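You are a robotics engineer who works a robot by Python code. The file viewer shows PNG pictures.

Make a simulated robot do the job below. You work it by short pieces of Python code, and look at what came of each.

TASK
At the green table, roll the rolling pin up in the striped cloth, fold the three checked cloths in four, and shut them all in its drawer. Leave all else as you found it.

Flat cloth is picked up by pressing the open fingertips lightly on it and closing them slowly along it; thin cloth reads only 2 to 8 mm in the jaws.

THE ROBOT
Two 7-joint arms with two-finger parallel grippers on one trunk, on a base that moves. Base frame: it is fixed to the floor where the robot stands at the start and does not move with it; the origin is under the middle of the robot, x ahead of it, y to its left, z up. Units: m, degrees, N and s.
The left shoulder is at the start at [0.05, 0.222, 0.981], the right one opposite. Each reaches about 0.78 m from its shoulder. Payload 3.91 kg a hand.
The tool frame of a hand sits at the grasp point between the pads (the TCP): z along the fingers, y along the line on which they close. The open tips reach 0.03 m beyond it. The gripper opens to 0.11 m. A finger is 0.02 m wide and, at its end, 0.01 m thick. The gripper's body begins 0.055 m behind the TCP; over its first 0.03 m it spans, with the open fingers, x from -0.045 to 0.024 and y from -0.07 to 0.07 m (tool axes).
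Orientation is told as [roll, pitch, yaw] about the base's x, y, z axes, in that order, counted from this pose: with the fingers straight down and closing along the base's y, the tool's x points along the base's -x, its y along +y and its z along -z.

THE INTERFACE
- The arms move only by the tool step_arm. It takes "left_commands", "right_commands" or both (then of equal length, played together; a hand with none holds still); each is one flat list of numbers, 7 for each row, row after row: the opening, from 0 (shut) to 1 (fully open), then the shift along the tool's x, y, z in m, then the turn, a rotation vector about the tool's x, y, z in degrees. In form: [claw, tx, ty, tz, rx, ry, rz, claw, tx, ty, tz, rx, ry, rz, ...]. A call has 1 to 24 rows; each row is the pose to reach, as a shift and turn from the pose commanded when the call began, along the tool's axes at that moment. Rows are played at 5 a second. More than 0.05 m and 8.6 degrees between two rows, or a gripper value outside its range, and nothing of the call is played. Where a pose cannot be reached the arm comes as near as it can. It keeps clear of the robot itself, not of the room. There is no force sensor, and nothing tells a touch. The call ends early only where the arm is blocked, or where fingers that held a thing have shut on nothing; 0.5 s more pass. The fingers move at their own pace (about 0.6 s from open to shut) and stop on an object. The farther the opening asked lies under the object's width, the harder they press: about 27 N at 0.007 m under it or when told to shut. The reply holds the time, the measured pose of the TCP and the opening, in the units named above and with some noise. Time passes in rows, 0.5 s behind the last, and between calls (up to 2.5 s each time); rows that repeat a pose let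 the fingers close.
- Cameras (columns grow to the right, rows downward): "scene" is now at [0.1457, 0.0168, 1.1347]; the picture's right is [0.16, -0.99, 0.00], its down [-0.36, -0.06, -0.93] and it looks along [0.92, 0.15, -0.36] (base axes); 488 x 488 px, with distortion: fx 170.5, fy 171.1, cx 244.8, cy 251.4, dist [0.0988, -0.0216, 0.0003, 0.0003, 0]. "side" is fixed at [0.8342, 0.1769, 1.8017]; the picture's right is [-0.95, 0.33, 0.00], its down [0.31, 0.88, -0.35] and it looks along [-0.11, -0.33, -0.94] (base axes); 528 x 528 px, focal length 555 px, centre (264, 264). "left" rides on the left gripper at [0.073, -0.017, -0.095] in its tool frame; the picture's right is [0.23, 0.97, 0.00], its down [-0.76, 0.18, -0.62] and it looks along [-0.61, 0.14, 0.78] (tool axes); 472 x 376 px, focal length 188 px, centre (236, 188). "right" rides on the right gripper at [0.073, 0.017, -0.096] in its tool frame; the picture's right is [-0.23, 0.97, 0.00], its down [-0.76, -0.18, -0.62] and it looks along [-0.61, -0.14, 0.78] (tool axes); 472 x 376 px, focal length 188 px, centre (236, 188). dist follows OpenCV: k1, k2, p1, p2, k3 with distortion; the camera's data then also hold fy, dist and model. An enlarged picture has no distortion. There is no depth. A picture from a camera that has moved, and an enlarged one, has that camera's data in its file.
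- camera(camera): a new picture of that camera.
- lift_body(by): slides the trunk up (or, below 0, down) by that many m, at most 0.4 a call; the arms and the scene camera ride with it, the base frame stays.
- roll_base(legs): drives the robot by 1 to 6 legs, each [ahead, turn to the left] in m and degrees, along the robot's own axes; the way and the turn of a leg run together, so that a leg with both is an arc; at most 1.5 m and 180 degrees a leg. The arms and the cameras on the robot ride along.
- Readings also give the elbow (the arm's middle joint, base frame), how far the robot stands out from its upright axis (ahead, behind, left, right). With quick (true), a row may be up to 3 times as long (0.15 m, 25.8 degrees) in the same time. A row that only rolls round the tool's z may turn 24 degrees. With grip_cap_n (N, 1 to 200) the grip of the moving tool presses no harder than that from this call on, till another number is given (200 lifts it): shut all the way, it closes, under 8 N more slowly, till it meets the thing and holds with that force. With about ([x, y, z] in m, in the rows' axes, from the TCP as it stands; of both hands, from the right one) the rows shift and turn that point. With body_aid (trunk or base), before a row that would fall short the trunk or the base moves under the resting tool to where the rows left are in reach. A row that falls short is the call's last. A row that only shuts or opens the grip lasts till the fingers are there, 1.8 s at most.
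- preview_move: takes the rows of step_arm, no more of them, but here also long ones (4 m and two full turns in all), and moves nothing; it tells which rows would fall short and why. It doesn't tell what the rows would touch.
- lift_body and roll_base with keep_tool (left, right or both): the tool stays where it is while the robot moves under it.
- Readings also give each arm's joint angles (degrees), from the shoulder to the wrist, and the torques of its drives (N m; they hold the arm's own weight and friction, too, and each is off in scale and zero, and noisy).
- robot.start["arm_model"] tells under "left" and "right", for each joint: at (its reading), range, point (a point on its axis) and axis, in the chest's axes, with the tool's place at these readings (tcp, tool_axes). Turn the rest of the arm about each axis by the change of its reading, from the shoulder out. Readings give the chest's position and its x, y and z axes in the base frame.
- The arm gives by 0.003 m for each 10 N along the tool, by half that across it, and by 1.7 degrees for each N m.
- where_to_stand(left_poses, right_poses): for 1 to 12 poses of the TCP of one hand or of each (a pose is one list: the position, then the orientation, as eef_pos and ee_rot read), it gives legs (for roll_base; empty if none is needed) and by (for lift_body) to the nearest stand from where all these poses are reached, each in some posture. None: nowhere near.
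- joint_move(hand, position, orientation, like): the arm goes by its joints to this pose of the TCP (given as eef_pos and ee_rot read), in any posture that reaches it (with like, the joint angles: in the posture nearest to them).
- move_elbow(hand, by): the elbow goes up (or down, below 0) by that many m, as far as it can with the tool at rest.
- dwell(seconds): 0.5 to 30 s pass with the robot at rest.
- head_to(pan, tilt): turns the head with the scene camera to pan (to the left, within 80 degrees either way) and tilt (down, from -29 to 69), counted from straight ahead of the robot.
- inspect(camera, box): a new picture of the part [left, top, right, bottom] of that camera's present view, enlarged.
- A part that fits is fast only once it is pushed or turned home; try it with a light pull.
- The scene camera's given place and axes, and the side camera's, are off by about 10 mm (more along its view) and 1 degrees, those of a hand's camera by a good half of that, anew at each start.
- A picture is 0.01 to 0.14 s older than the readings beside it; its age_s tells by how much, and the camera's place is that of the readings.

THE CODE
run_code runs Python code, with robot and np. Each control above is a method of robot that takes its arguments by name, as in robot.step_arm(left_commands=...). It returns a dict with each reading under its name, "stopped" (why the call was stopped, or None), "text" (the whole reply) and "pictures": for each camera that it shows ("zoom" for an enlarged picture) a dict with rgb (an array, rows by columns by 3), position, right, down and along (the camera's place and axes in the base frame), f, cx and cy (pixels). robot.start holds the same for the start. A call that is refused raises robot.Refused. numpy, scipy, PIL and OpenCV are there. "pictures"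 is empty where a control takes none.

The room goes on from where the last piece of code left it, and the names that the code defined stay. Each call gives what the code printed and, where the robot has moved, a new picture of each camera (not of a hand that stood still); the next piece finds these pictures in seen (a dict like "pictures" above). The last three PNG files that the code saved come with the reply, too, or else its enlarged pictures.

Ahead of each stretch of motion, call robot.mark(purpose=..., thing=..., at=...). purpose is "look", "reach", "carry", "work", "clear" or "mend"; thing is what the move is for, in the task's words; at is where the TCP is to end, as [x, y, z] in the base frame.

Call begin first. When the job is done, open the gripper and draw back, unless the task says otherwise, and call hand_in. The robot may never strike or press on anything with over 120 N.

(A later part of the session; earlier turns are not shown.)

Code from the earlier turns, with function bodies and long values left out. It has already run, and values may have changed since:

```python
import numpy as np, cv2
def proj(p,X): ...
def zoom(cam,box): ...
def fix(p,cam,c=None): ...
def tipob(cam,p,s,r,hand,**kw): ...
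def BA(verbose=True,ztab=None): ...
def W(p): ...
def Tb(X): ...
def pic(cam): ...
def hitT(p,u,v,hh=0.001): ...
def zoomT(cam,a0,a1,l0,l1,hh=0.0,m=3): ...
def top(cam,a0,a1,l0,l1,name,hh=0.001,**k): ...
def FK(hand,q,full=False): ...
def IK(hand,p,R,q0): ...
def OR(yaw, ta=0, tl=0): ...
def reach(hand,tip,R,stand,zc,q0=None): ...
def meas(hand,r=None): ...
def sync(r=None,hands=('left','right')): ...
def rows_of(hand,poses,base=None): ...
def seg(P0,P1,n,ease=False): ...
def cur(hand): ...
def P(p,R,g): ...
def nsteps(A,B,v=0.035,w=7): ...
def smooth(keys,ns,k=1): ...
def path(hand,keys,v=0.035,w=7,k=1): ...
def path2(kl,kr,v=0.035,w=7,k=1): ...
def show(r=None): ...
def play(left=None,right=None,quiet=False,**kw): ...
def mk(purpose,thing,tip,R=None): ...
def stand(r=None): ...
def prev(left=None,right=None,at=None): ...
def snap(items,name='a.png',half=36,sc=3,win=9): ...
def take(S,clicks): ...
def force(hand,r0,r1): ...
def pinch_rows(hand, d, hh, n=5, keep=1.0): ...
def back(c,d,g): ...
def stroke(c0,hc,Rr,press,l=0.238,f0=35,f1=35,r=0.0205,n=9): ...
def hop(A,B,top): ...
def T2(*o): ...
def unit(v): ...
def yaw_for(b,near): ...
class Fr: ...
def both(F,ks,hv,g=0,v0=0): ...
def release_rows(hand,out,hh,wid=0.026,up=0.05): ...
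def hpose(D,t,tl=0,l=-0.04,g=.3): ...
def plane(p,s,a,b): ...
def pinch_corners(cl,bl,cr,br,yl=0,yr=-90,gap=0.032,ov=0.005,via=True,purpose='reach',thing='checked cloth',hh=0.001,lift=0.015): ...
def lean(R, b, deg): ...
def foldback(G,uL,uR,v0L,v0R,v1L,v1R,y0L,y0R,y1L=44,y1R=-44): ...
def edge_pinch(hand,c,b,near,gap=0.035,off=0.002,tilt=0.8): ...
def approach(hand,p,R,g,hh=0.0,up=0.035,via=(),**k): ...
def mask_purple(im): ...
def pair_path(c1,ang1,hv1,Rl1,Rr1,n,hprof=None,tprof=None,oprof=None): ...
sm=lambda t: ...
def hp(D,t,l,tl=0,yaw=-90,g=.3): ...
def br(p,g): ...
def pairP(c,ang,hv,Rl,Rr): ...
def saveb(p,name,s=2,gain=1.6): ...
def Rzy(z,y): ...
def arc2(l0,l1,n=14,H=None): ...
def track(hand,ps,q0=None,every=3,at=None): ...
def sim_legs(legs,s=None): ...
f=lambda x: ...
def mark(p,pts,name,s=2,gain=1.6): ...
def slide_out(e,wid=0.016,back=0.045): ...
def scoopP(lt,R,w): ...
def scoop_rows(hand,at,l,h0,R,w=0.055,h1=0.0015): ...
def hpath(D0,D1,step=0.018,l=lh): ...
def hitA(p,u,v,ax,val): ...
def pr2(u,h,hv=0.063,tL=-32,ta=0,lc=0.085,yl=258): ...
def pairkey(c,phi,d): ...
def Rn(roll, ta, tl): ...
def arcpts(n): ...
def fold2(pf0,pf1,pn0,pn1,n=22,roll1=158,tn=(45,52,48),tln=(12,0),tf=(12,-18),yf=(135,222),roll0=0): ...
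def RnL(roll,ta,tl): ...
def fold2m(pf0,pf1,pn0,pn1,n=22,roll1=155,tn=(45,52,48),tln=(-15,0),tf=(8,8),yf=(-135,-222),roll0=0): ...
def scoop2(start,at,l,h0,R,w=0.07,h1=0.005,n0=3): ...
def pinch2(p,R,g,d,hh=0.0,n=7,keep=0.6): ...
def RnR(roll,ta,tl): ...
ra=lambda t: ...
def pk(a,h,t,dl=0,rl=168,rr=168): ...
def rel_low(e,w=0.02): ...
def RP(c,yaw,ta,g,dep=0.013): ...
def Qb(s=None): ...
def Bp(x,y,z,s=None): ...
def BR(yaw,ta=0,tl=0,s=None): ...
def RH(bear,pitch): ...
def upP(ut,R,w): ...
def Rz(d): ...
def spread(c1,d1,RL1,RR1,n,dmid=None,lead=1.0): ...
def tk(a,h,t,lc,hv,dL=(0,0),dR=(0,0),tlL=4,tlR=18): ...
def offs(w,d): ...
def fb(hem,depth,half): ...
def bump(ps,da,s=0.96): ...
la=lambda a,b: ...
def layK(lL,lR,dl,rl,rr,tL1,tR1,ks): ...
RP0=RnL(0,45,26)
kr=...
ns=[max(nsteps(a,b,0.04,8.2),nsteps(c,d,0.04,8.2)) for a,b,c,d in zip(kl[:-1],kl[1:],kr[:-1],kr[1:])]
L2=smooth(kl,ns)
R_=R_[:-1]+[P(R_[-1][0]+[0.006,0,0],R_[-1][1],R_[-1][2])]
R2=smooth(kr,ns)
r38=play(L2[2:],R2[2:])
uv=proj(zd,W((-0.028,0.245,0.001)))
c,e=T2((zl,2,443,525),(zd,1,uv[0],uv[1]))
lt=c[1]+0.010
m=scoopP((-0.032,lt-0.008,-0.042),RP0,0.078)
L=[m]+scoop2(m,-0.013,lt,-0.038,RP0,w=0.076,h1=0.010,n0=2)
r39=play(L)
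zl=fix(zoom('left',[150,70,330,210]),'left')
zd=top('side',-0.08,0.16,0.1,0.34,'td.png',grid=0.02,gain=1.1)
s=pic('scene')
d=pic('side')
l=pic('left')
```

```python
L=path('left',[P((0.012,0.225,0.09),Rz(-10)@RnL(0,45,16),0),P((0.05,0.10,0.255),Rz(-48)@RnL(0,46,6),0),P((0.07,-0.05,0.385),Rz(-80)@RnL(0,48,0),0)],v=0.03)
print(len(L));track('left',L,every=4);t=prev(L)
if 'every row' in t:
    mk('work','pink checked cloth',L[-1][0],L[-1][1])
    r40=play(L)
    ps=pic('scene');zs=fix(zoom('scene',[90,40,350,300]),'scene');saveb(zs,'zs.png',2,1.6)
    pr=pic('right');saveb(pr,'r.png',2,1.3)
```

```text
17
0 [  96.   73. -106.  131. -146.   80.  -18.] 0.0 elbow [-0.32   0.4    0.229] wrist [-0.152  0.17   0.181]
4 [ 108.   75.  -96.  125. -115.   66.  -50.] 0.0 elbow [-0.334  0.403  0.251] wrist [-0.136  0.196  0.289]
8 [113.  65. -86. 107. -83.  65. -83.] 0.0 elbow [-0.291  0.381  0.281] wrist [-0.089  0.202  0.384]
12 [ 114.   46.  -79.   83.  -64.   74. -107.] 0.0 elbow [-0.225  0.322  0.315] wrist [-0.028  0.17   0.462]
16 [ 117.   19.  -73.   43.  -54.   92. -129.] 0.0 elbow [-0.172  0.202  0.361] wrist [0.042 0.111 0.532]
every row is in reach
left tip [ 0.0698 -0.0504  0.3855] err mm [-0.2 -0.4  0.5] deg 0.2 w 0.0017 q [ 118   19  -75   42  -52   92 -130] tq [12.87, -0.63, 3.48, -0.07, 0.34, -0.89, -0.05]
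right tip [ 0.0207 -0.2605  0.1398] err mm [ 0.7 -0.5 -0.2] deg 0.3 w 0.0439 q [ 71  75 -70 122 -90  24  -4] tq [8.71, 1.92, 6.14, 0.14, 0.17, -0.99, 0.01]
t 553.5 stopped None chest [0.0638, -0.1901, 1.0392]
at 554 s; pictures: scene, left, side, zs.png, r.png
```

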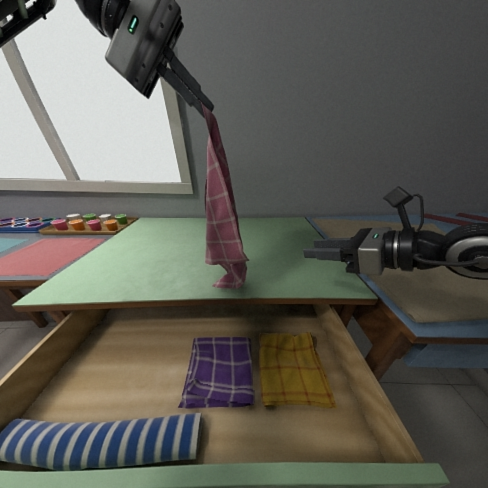

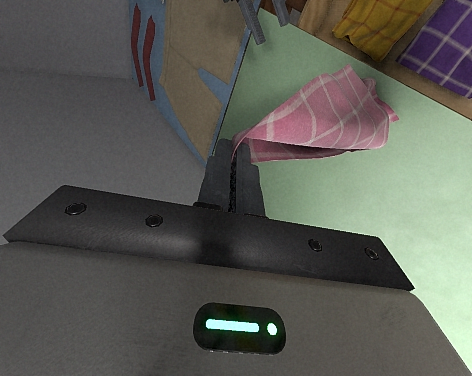

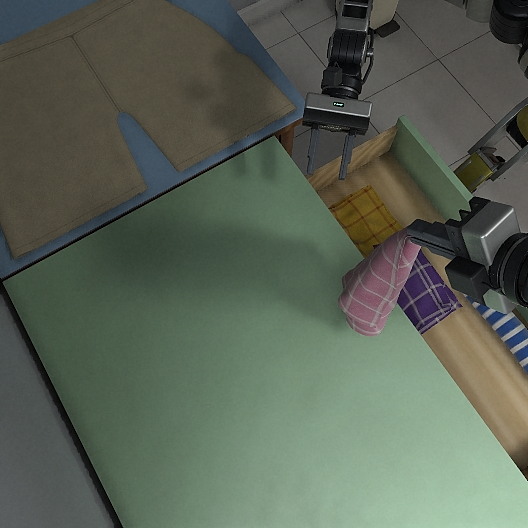

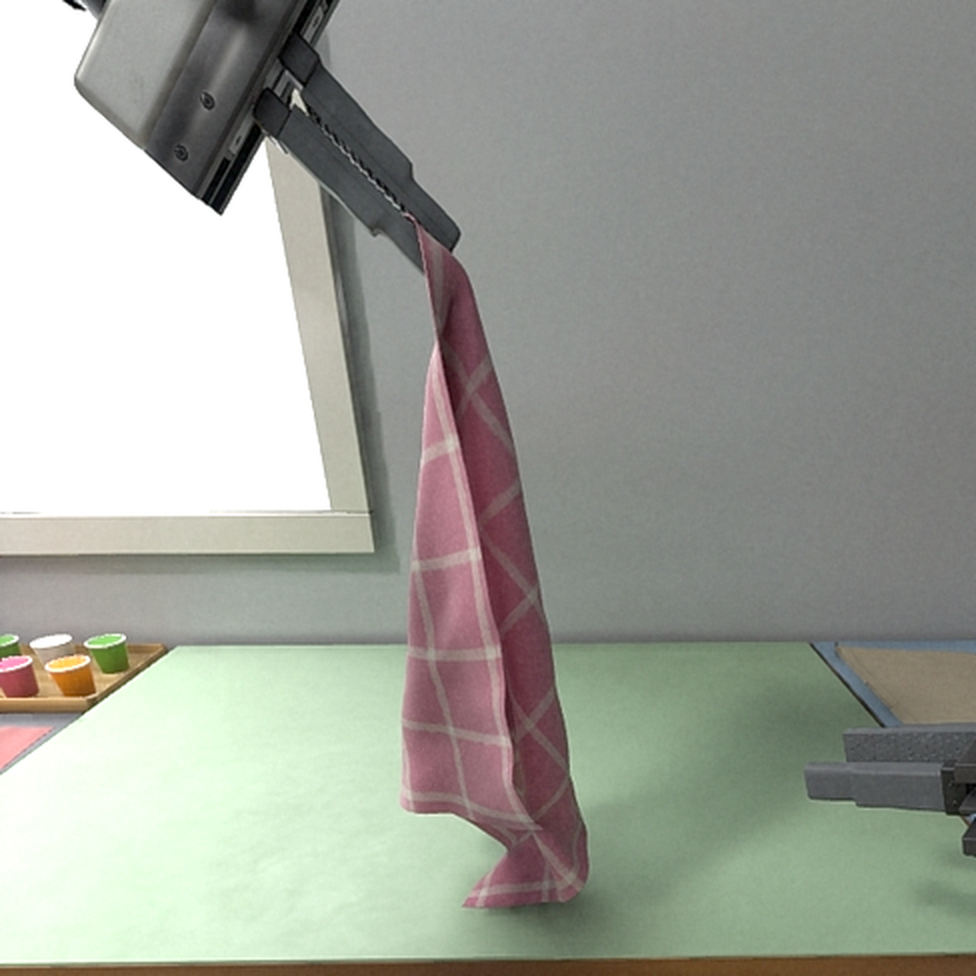

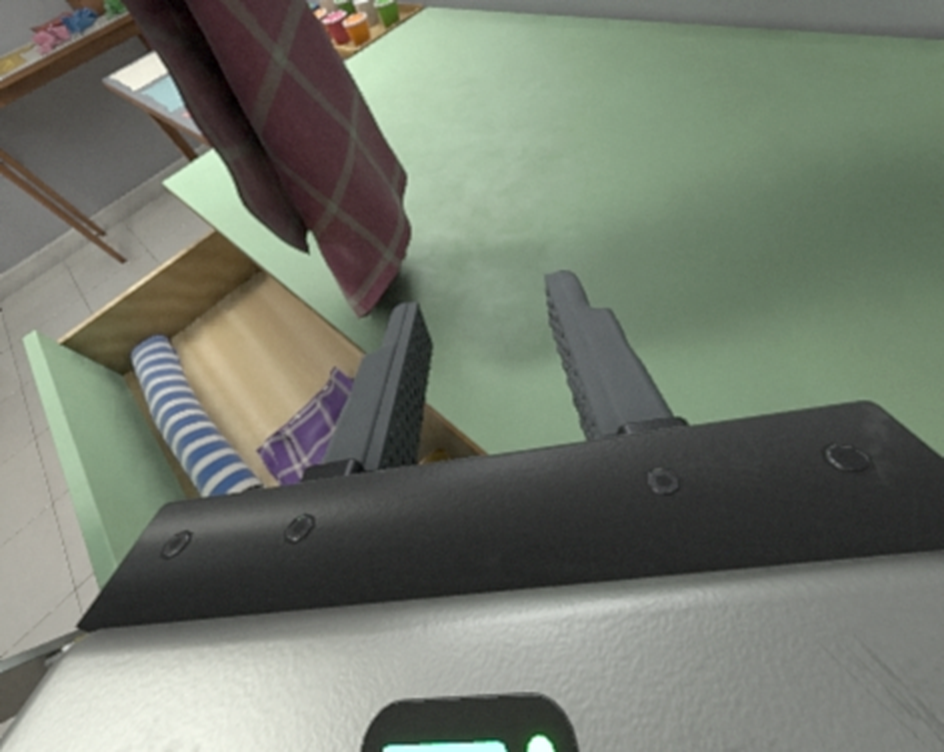

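```python
zs=fix(zoom('scene',[190,215,270,295]),'scene');saveb(zs,'zs.png',2,1.8)
zr=fix(zoom('right',[70,40,220,170]),'right');saveb(zr,'zr.png',2,2.4)
zl=fix(zoom('left',[290,50,420,170]),'left');saveb(zl,'zl.png',2,1.3)
```

```text
at 557 s; pictures: zs.png, zr.png, zl.png
```

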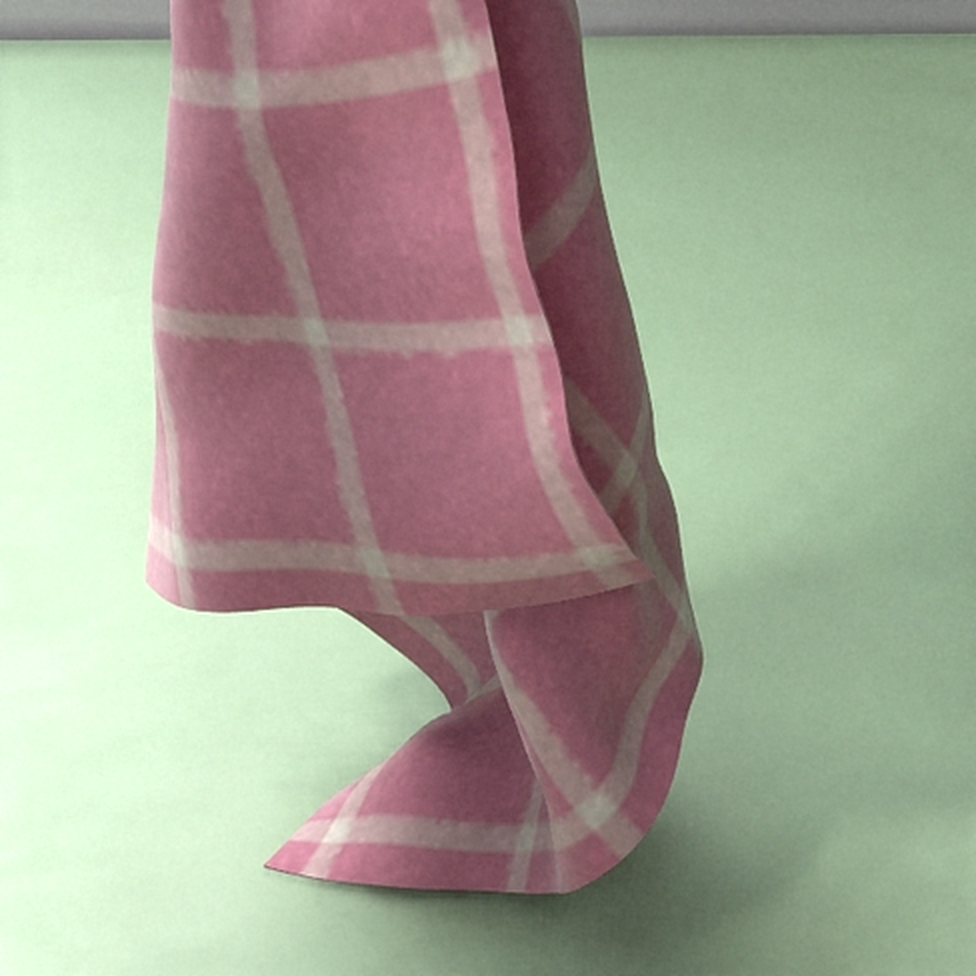

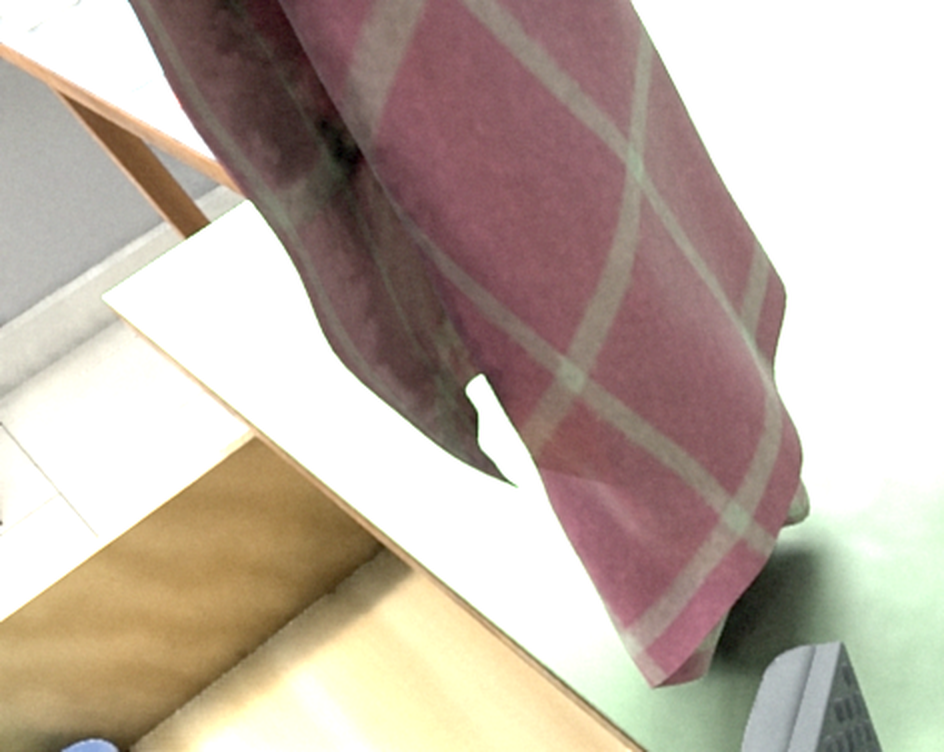

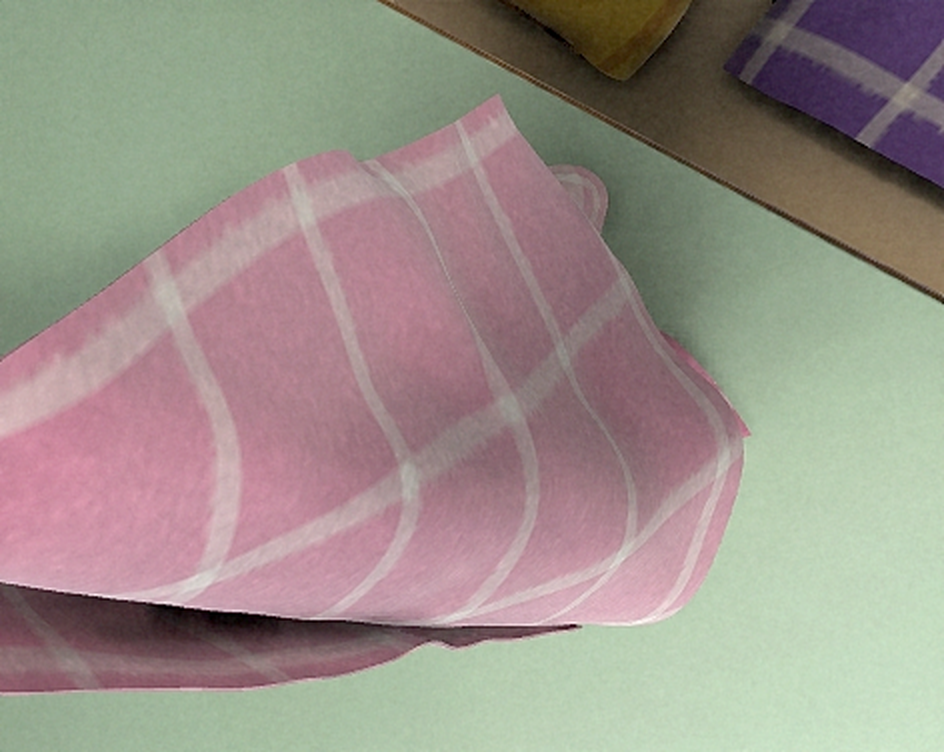

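```python
print('corner',T2((zs,2,656,577),(zr,2,516,486)),T2((zs,2,656,577),(zl,2,499,95)),T2((zs,2,656,577),(zl,2,499,95),(zr,2,516,486)))
print('x00',T2((zs,2,592,557),(zl,2,472,152)))
print('x01 (next along bottom hem)',T2((zs,2,371,560),(zl,2,562,342)))
print('x10 (next up)',T2((zs,2,520,328),(zl,2,405,193)))
print('x20',T2((zs,2,457,62),(zl,2,302,213)))
print('x11',T2((zs,2,316,332),(zl,2,510,410)))
print('x02',T2((zs,2,178,548),(zl,2,625,552)))
print('lowest corner',T2((zs,2,265,867),(zl,2,749,435)))
print('body bottom near',T2((zs,2,570,892),(zr,2,690,680)),T2((zs,2,598,808),(zr,2,640,642)))
print('body cross',T2((zs,2,630,468),(zr,2,572,378)))
```

```text
corner (array([ 0.0107, -0.1072,  0.1084]), [0.0009, 0.0009]) (array([ 0.0023, -0.1051,  0.112 ]), [0.0027, 0.0027]) (array([ 0.0068, -0.106 ,  0.1089]), [0.0019, 0.0056, 0.0045])
x00 (array([ 0.0128, -0.0971,  0.1119]), [0.0022, 0.0022])
x01 (next along bottom hem) (array([ 0.0369, -0.0517,  0.0956]), [0.0037, 0.0037])
x10 (next up) (array([ 0.0207, -0.0862,  0.1592]), [0.004, 0.004])
x20 (array([ 0.0253, -0.0795,  0.2114]), [0.0069, 0.0069])
x11 (array([ 0.0471, -0.0419,  0.1434]), [0.0023, 0.0023])
x02 (array([ 0.0704, -0.0044,  0.0767]), [0.0052, 0.0052])
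lowest corner (array([ 0.0459, -0.0153,  0.0004]), [0.0002, 0.0002])
body bottom near (array([ 0.0213, -0.0873,  0.0166]), [0.0015, 0.0015]) (array([ 0.0149, -0.0946,  0.0457]), [0.0008, 0.0008])
body cross (array([ 0.0359, -0.1024,  0.1172]), [0.0004, 0.0004])
at 557 s; pictures: none, as the robot has not moved
```

```python
for u,v in((485,375),(440,275),(380,180),(535,460)):
    print([np.round(hitA(zr,u/2,v/2,1,l_),3) for l_ in(-0.09,-0.08)])
Rg=RH(56,12);nrm=np.array([np.sin(np.radians(56)),-np.cos(np.radians(56)),0])
c2=np.array([0.0265,-0.0785,0.119])-nrm*0.008
pre=c2-Rg[:,2]*0.05
R_=path('right',[P((-0.012,-0.20,0.134),RH(53,16),0.32),P(pre,Rg,0.27)],v=0.028)
print(c2,pre);track('right',R_+[P(c2,Rg,0.3)],every=2);t=prev(right=R_)
if 'every row' in t:
    mk('reach','pink checked cloth',c2,Rg)
    r41=play(right=R_);print(Tb(r41['right_elbow']))
    zr=fix(zoom('right',[140,40,340,200]),'right');saveb(zr,'zr.png',2,2.2)
    zl=fix(zoom('left',[280,10,430,130]),'left');saveb(zl,'zl.png',2,1.3)
    zs=fix(zoom('scene',[195,215,285,305]),'scene');saveb(zs,'zs.png',2,1.8)
```

```text
[array([ 0.023, -0.09 ,  0.123]), array([ 0.026, -0.08 ,  0.118])]
[array([ 0.028, -0.09 ,  0.143]), array([ 0.03 , -0.08 ,  0.139])]
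[array([ 0.028, -0.09 ,  0.161]), array([ 0.031, -0.08 ,  0.158])]
[array([ 0.022, -0.09 ,  0.101]), array([ 0.024, -0.08 ,  0.095])]
[ 0.0199 -0.074   0.119 ] [-0.0075 -0.1146  0.1294]
0 [ 70.  74. -70. 125. -94.  22.   0.] 0.0 elbow [-0.327 -0.605  0.194] wrist [-0.126 -0.399  0.208]
2 [  67.   70.  -70.  128. -108.   20.   11.] 0.0 elbow [-0.311 -0.598  0.181] wrist [-0.136 -0.368  0.195]
4 [  61.   62.  -65.  128. -123.   23.   23.] 0.0 elbow [-0.281 -0.578  0.153] wrist [-0.134 -0.331  0.185]
6 [  58.   52.  -63.  126. -133.   26.   28.] 0.0 elbow [-0.252 -0.549  0.124] wrist [-0.128 -0.293  0.175]
7 [  58.   42.  -64.  118. -137.   28.   28.] 0.0 elbow [-0.219 -0.509  0.105] wrist [-0.101 -0.252  0.165]
every row is in reach
left tip [ 0.07   -0.05    0.3852] err mm [-0.   0.   0.2] deg 0.2 w 0.0017 q [ 118   19  -75   42  -52   92 -130] tq [13.02, -0.2, 3.46, -0.01, 0.44, -0.84, -0.09]
right tip [-0.007  -0.1149  0.1291] err mm [ 0.4 -0.3 -0.3] deg 0.2 w 0.0309 q [  61   53  -67  126 -135   24   31] tq [10.66, 1.65, 5.9, 1.4, -0.03, -0.91, 0.02]
t 559.0 stopped None chest [0.0638, -0.1902, 1.0392]
[-0.2499 -0.5512  0.134 ]
at 559 s; pictures: scene, right, side, zr.png, zl.png, zs.png
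```

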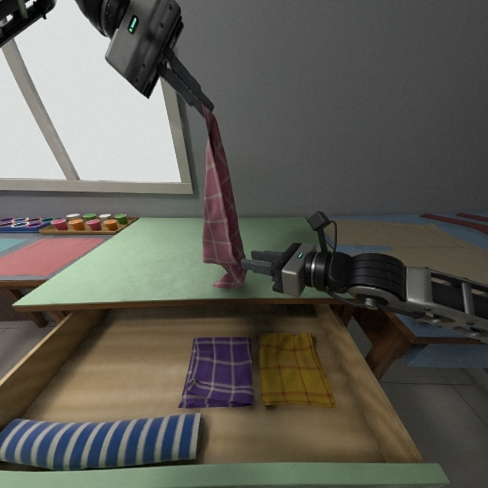

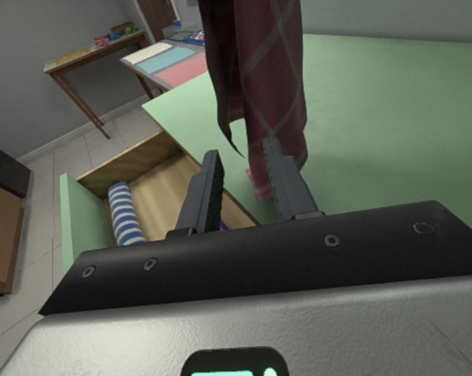

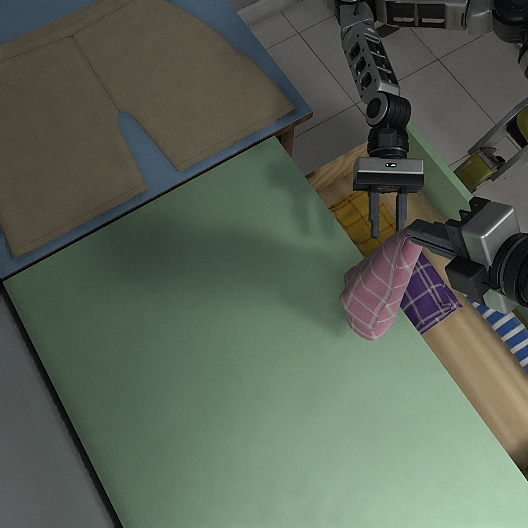

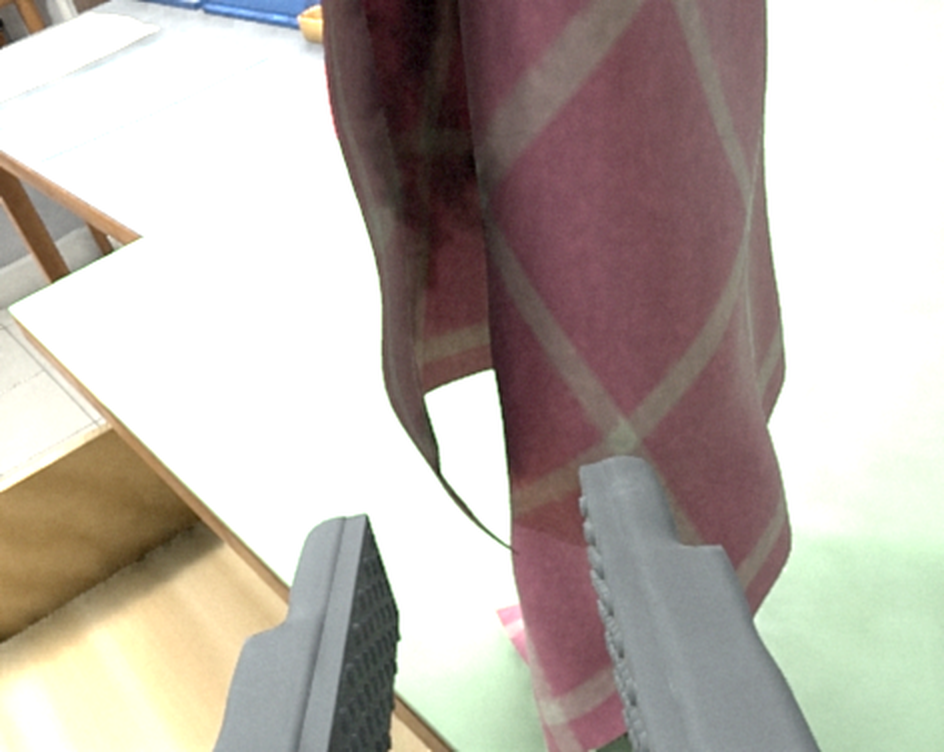

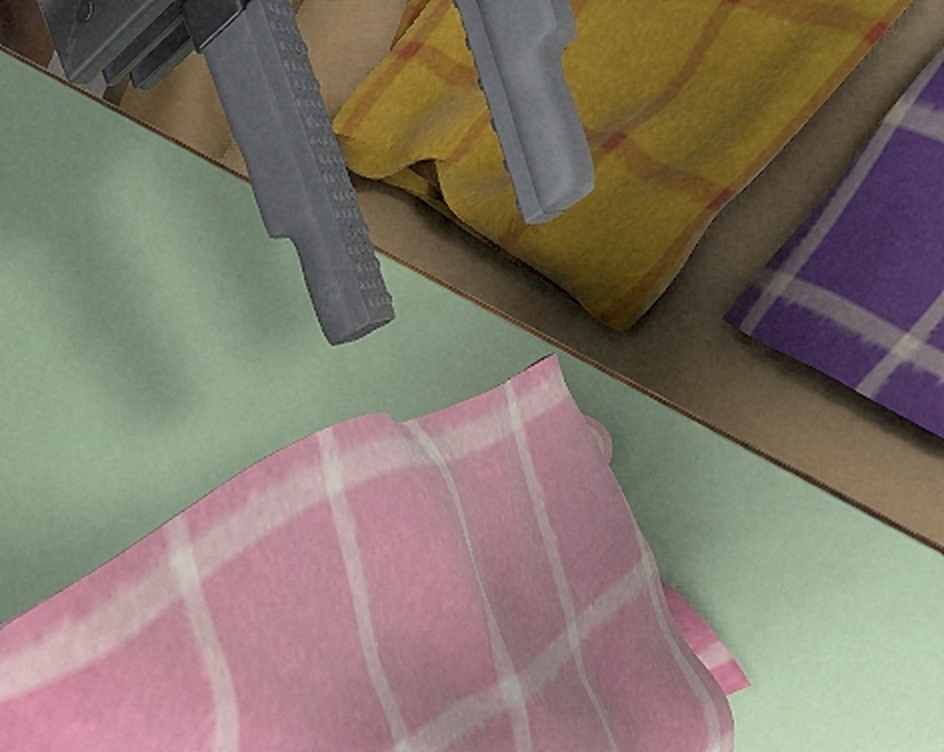

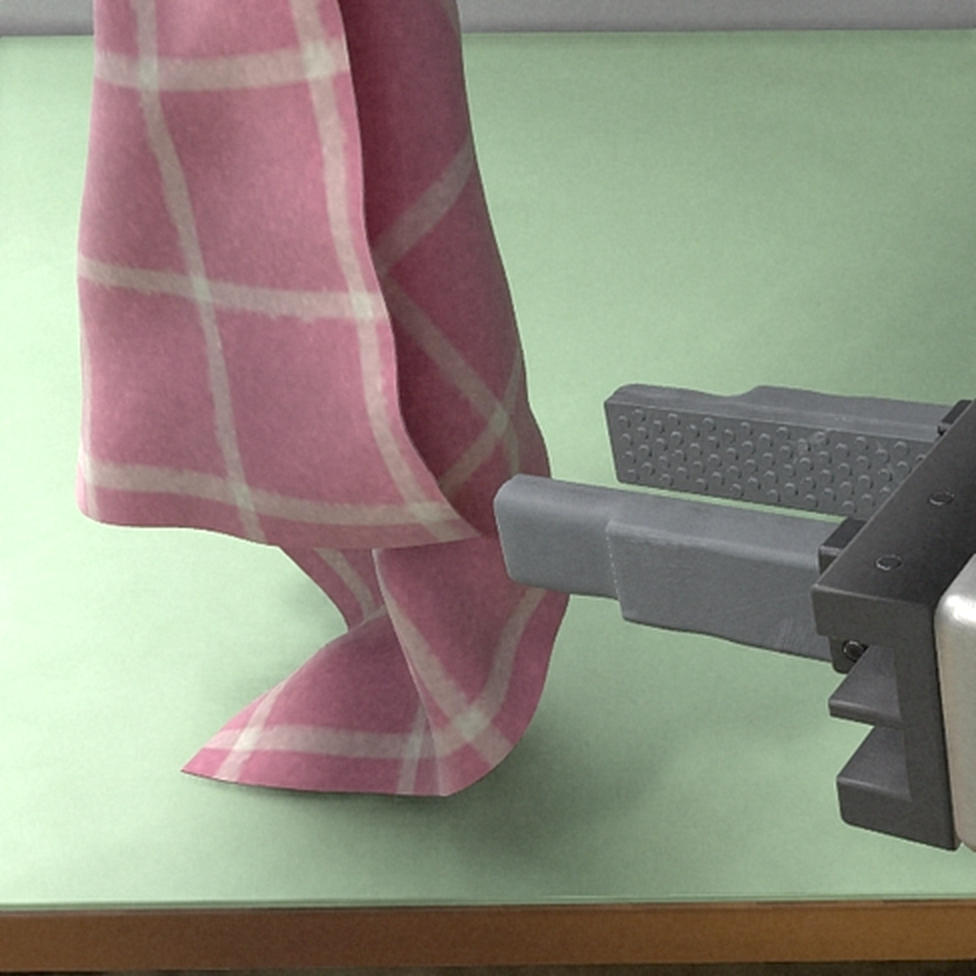

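```python
p0,R0,_=cur('right')
def hf(X): 
    d=R0.T@(np.array(X)-p0);return np.round(np.array([d[2],d[1],d[0]])*1000,1)  # ahead,right,up
for o in [((zs,2,487,534),(zr,2,517,552)),((zl,2,555,354),(zr,2,517,552)),((zs,2,503,415),(zr,2,625,436)),((zs,2,382,270),(zr,2,487,205))]:
    X,e=T2(*o);print(np.round(X,4),e,hf(X))
print(R0[:,1])
def hray(u,v,ups):
    A=hitT(zr,u/2,v/2,0.12);B=hitT(zr,u/2,v/2,0.08);a,b=hf(A),hf(B)
    return [np.round(a+(b-a)*(x-a[0])/(b[0]-a[0]),1) for x in ups]
print('hem');
for u,v in((517,552),(470,517),(437,472),(400,425),(383,370)): print(u,v,hray(u,v,(20,25,30,35)))
print('body')
for u,v in((513,560),(512,480),(497,380),(490,280)): print(u,v,hray(u,v,(35,45,55)))
mark(zr,[p0+R0[:,1]*0.0155,p0-R0[:,1]*0.0155,p0+R0[:,1]*0.0155+R0[:,0]*0.01,p0+R0[:,1]*0.0155+R0[:,2]*0.025,p0+R0[:,1]*0.0155+R0[:,2]*0.05,p0+R0[:,2]*0.025,p0+R0[:,2]*0.05],'zr.png',2,2.2)
```

```text
[ 0.0089 -0.0977  0.1047] [0.0013, 0.0013] [ 27.8   4.2 -19.4]
[ 0.004  -0.0947  0.1047] [0.0062, 0.0062] [ 27.5  -1.6 -19.4]
[ 0.0347 -0.1017  0.1185] [0.0005, 0.0005] [35.8 27.8 -3.5]
[ 0.0309 -0.0764  0.1571] [0.0001, 0.0001] [46.2 10.5 38.1]
[ 0.829  -0.5592  0.    ]
hem
517 552 [array([ 20. ,   4.9, -13.5]), array([ 25. ,   4.6, -16.4]), array([ 30. ,   4.4, -19.2]), array([ 35. ,   4.1, -22. ])]
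470 517 [array([20. , -2. , -4.8]), array([25. , -2.5, -7.3]), array([30. , -3. , -9.8]), array([ 35. ,  -3.5, -12.4])]
437 472 [array([20. , -5.7,  4.8]), array([25. , -6.3,  2.7]), array([30. , -6.9,  0.5]), array([35. , -7.5, -1.7])]
400 425 [array([20. , -9.7, 14.1]), array([ 25. , -10.5,  12.2]), array([ 30. , -11.2,  10.4]), array([ 35. , -12. ,   8.5])]
383 370 [array([ 20. , -10. ,  23.4]), array([ 25. , -10.8,  21.8]), array([ 30. , -11.6,  20.3]), array([ 35. , -12.3,  18.8])]
body
513 560 [array([ 35. ,   3. , -23.6]), array([ 45. ,   2.4, -29.4]), array([ 55. ,   1.9, -35.1])]
512 480 [array([35. ,  6. , -6.5]), array([ 45. ,   5.6, -11.2]), array([ 55. ,   5.2, -15.8])]
497 380 [array([35. ,  6.9, 12.7]), array([45. ,  6.5,  9.2]), array([55. ,  6.2,  5.8])]
490 280 [array([35. ,  8.8, 29.1]), array([45. ,  8.6, 26.7]), array([55. ,  8.4, 24.3])]
at 559 s; pictures: zr.png
```

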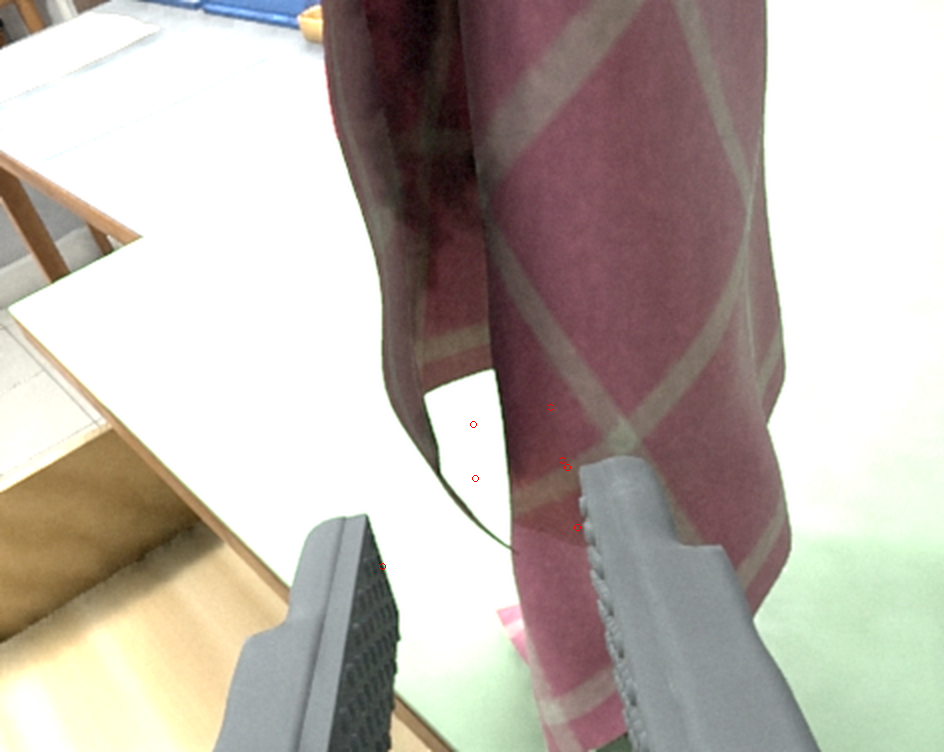

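```python
def hrs(u,v,rt):
    A=hitT(zs,u/2,v/2,0.12);B=hitT(zs,u/2,v/2,0.08);a,b=hf(A),hf(B)
    return np.round(a+(b-a)*(rt-a[1])/(b[1]-a[1]),1)
print([hrs(487,534,4.4),hrs(440,487,-4),hrs(410,440,-9),hrs(398,380,-11),hrs(400,547,-4),hrs(300,546,-8)])
def hq(a,r,u,w): return P(p0+R0[:,2]*a/1000+R0[:,1]*r/1000+R0[:,0]*u/1000,R0,w/0.11)
R_=[hq(8,-5,0,0.026),hq(19,-9.5,0,0.026),hq(31,-10.5,0,0.026),hq(43,-11.5,-1,0.026),hq(54,-12,-2,0.026),hq(61,-12,-3,0.026)]
t=prev(right=R_)
r42=play(right=R_)
zr=fix(zoom('right',[140,60,340,220]),'right');saveb(zr,'zr.png',2,2.2)
zs=fix(zoom('scene',[195,215,285,305]),'scene');saveb(zs,'zs.png',2,1.8)
```

```text
[array([ 27.6,   4.4, -20.8]), array([30.3, -4. , -4.9]), array([31.2, -9. ,  9. ]), array([ 28.9, -11. ,  24.2]), array([ 46.1,  -4. , -22.5]), array([ 73.3,  -8. , -24.6])]
every row is in reach
left tip [ 0.0701 -0.0499  0.3852] err mm [0.1 0.1 0.2] deg 0.2 w 0.0017 q [ 118   19  -75   42  -52   92 -130] tq [13.19, -0.89, 3.27, -0.37, 0.44, -0.82, -0.09]
right tip [ 0.0162 -0.0592  0.1136] err mm [ 0.7 -0.3 -0.2] deg 0.2 w 0.0258 q [  58   40  -66  118 -142   29   31] tq [11.23, 0.86, 6.09, 2.41, -0.18, -0.82, 0.09]
t 561.0 stopped None chest [0.0638, -0.1902, 1.0392]
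at 561 s; pictures: scene, right, side, zr.png, zs.png
```

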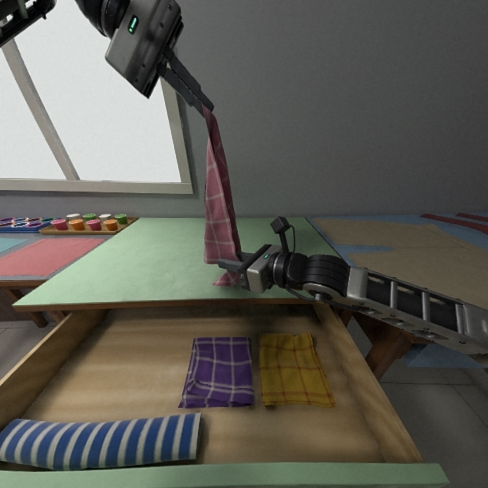

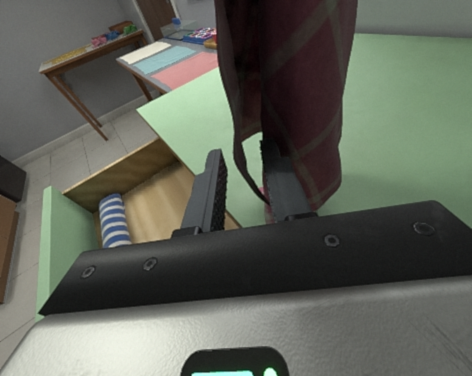

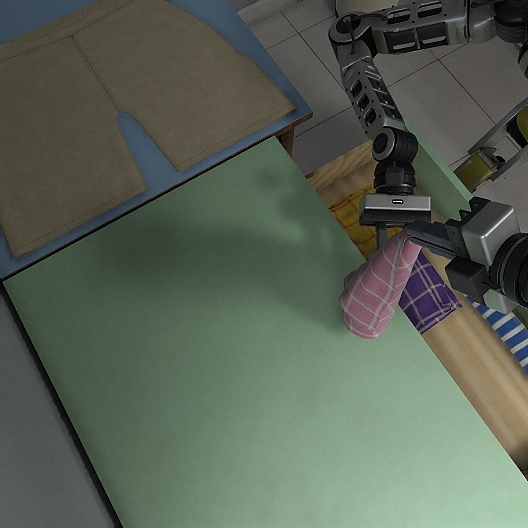

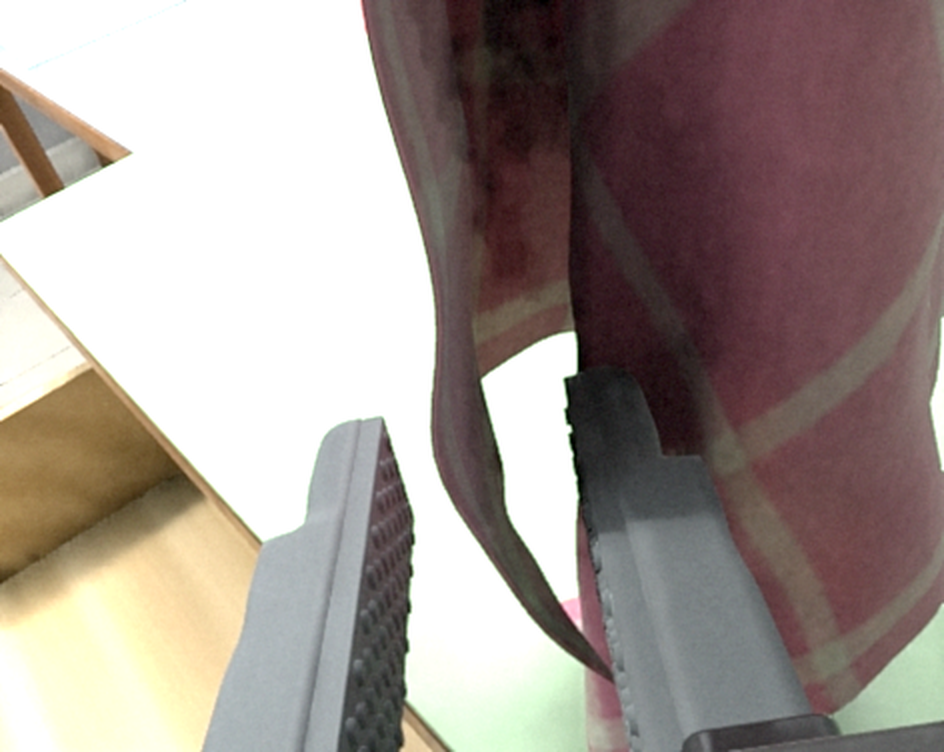

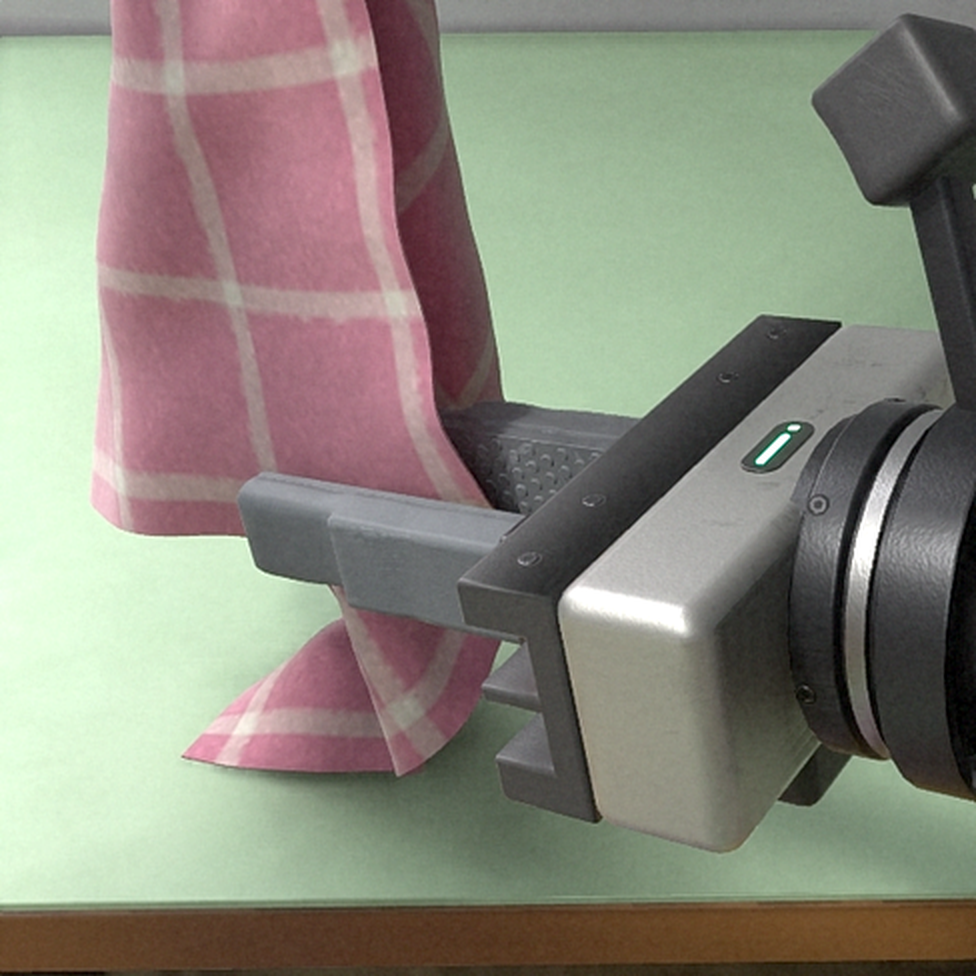

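```python
d_=[hrs(490,503,-3),hrs(460,455,-8),hrs(437,410,-12)];print(d_)
a_=float(np.clip(d_[1][0]+27,50,61));print(a_)
R_=[hq((61+a_)/2,-12,-3,0.018),hq(a_,-12,-3,0.008),hq(a_,-12,-3,0),hq(a_,-12,-3,0)]
r43=play(right=R_)
zr=fix(zoom('right',[140,60,340,220]),'right');saveb(zr,'zr.png',2,2.2)
zs=fix(zoom('scene',[195,215,285,305]),'scene');saveb(zs,'zs.png',2,1.8)
print(np.linalg.norm(cur('left')[0]-cur('right')[0]))
```

```text
[array([18.4, -3. , -7.5]), array([19.4, -8. ,  6.4]), array([ 19.2, -12. ,  18.9])]
50.0
left tip [ 0.0701 -0.0498  0.3852] err mm [0.1 0.2 0.2] deg 0.2 w 0.0017 q [ 118   19  -75   42  -52   92 -130] tq [13.21, -0.88, 3.4, -0.18, 0.43, -0.81, -0.08]
right tip [ 0.01   -0.0678  0.1162] err mm [0.5 0.  0.1] deg 0.2 w 0.0017 q [  58   42  -66  120 -142   29   32] tq [11.74, 0.65, 5.74, 2.07, -0.18, -0.87, 0.06]
t 562.8 stopped None chest [0.0639, -0.1901, 1.0392]
0.2762163794960904
at 563 s; pictures: scene, right, side, zr.png, zs.png
```

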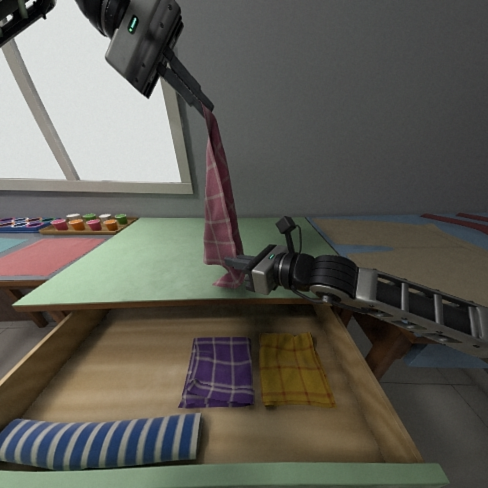

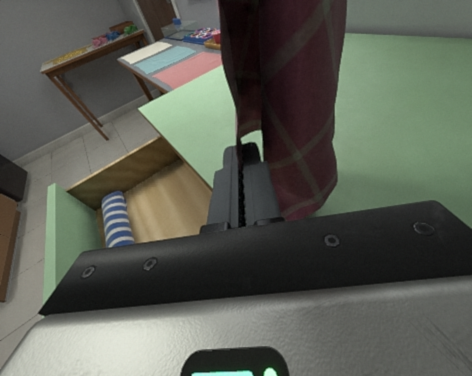

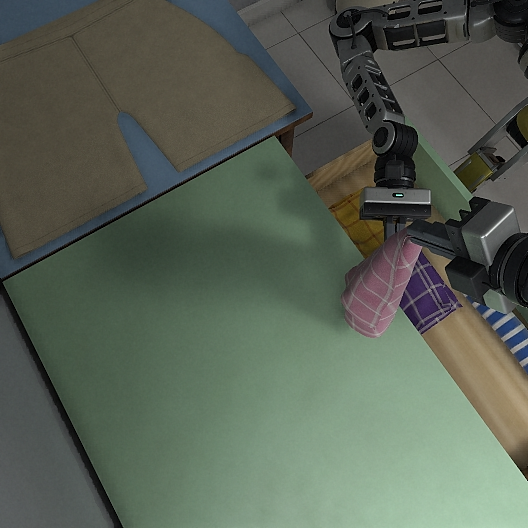

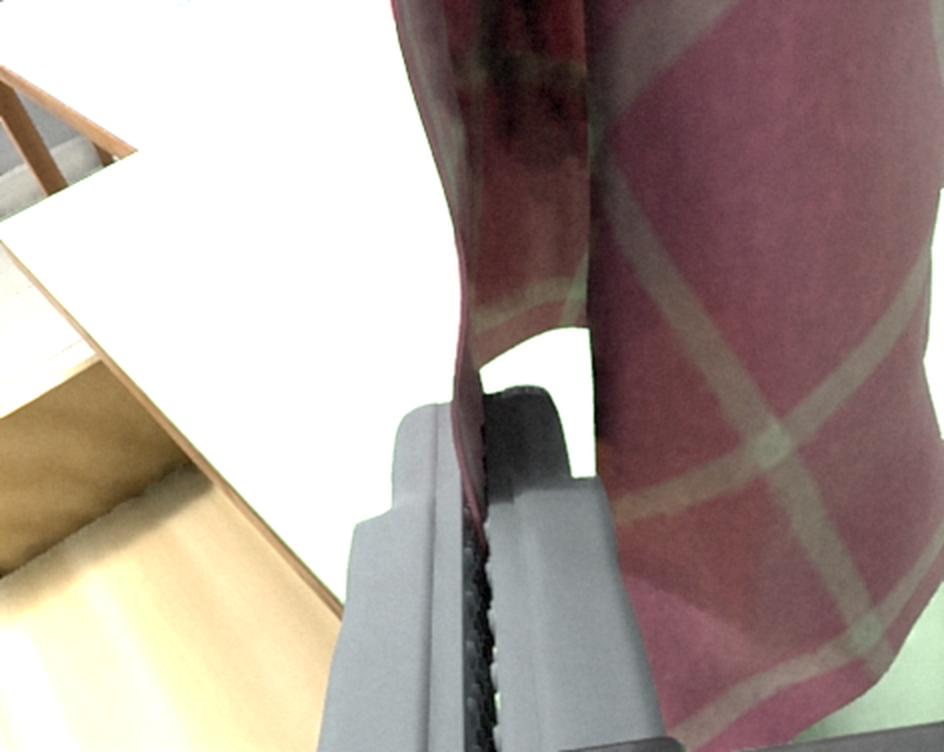

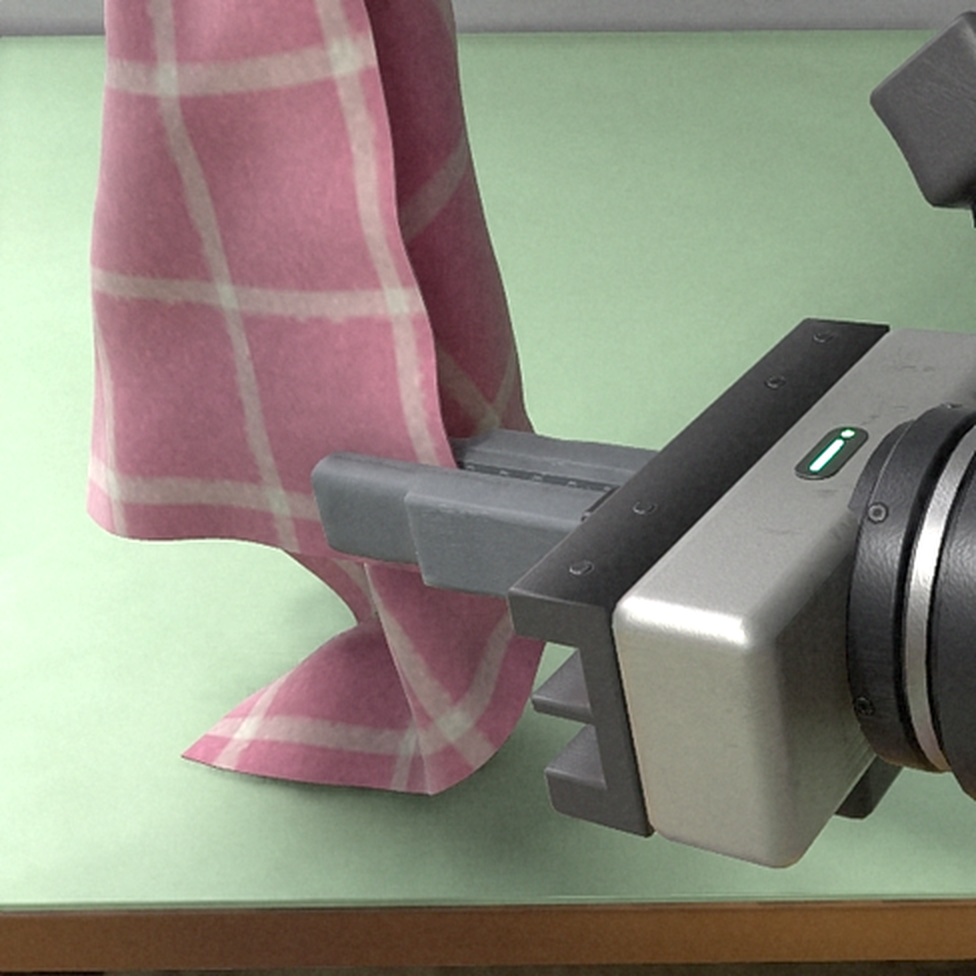

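```python
L,R_=spread((-0.04,-0.07,0.305),0.262,RnL(0,15,-20),Rn(0,15,-4),17)
track('left',L,every=4);track('right',R_,every=4);t=prev(L,R_)
if 'every row' in t:
    mk('work','pink checked cloth',R_[-1][0],R_[-1][1])
    r44=play(L,R_);print(force('left',r43,r44))
    ps=pic('scene');zs=fix(zoom('scene',[100,70,370,340]),'scene');saveb(zs,'zs.png',2,1.6)
```

```text
0 [ 119.   21.  -75.   46.  -52.   91. -126.] 0.0 elbow [-0.178  0.21   0.362] wrist [0.035 0.116 0.534]
4 [ 121.   31.  -79.   59.  -54.   89. -106.] 0.0 elbow [-0.2    0.256  0.364] wrist [-0.002  0.139  0.539]
8 [126.  39. -84.  73. -56.  89. -81.] 0.0 elbow [-0.229  0.295  0.365] wrist [-0.044  0.152  0.534]
12 [130.  45. -89.  85. -57.  91. -58.] 0.0 elbow [-0.252  0.317  0.365] wrist [-0.076  0.148  0.52 ]
16 [132.  47. -92.  92. -57.  92. -40.] 0.0 elbow [-0.263  0.325  0.366] wrist [-0.093  0.136  0.505]
0 [  62.   44.  -67.  121. -136.   31.   29.] 0.0 elbow [-0.217 -0.516  0.121] wrist [-0.111 -0.253  0.176]
4 [  80.   49.  -70.  122. -107.   48.   11.] 0.0 elbow [-0.214 -0.536  0.192] wrist [-0.11  -0.276  0.263]
8 [ 98.  44. -68. 113. -87.  76.  -4.] 0.0 elbow [-0.198 -0.517  0.259] wrist [-0.104 -0.269  0.373]
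12 [113.  33. -71.  98. -79. 101. -14.] 0.0 elbow [-0.184 -0.469  0.327] wrist [-0.099 -0.23   0.465]
16 [124.  23. -78.  84. -75. 114. -25.] 0.0 elbow [-0.192 -0.423  0.382] wrist [-0.097 -0.186  0.517]
every row is in reach
left tip [-0.04    0.0617  0.3053] err mm [-0.   0.7  0.3] deg 0.2 w 0.0017 q [133  47 -94  92 -56  91 -41] tq [8.82, -5.07, 4.37, -2.34, 0.11, -0.51, -0.03]
right tip [-0.0398 -0.2013  0.3046] err mm [ 0.2 -0.3 -0.4] deg 0.2 w 0.0017 q [130  24 -87  84 -70 108 -27] tq [11.48, 0.15, 4.78, -2.7, -0.24, -0.08, 0.09]
t 567.2 stopped None chest [0.0639, -0.1901, 1.0394]
[-10.203    9.6645   4.4723]
at 568 s; pictures: scene, right, left, side, zs.png
```

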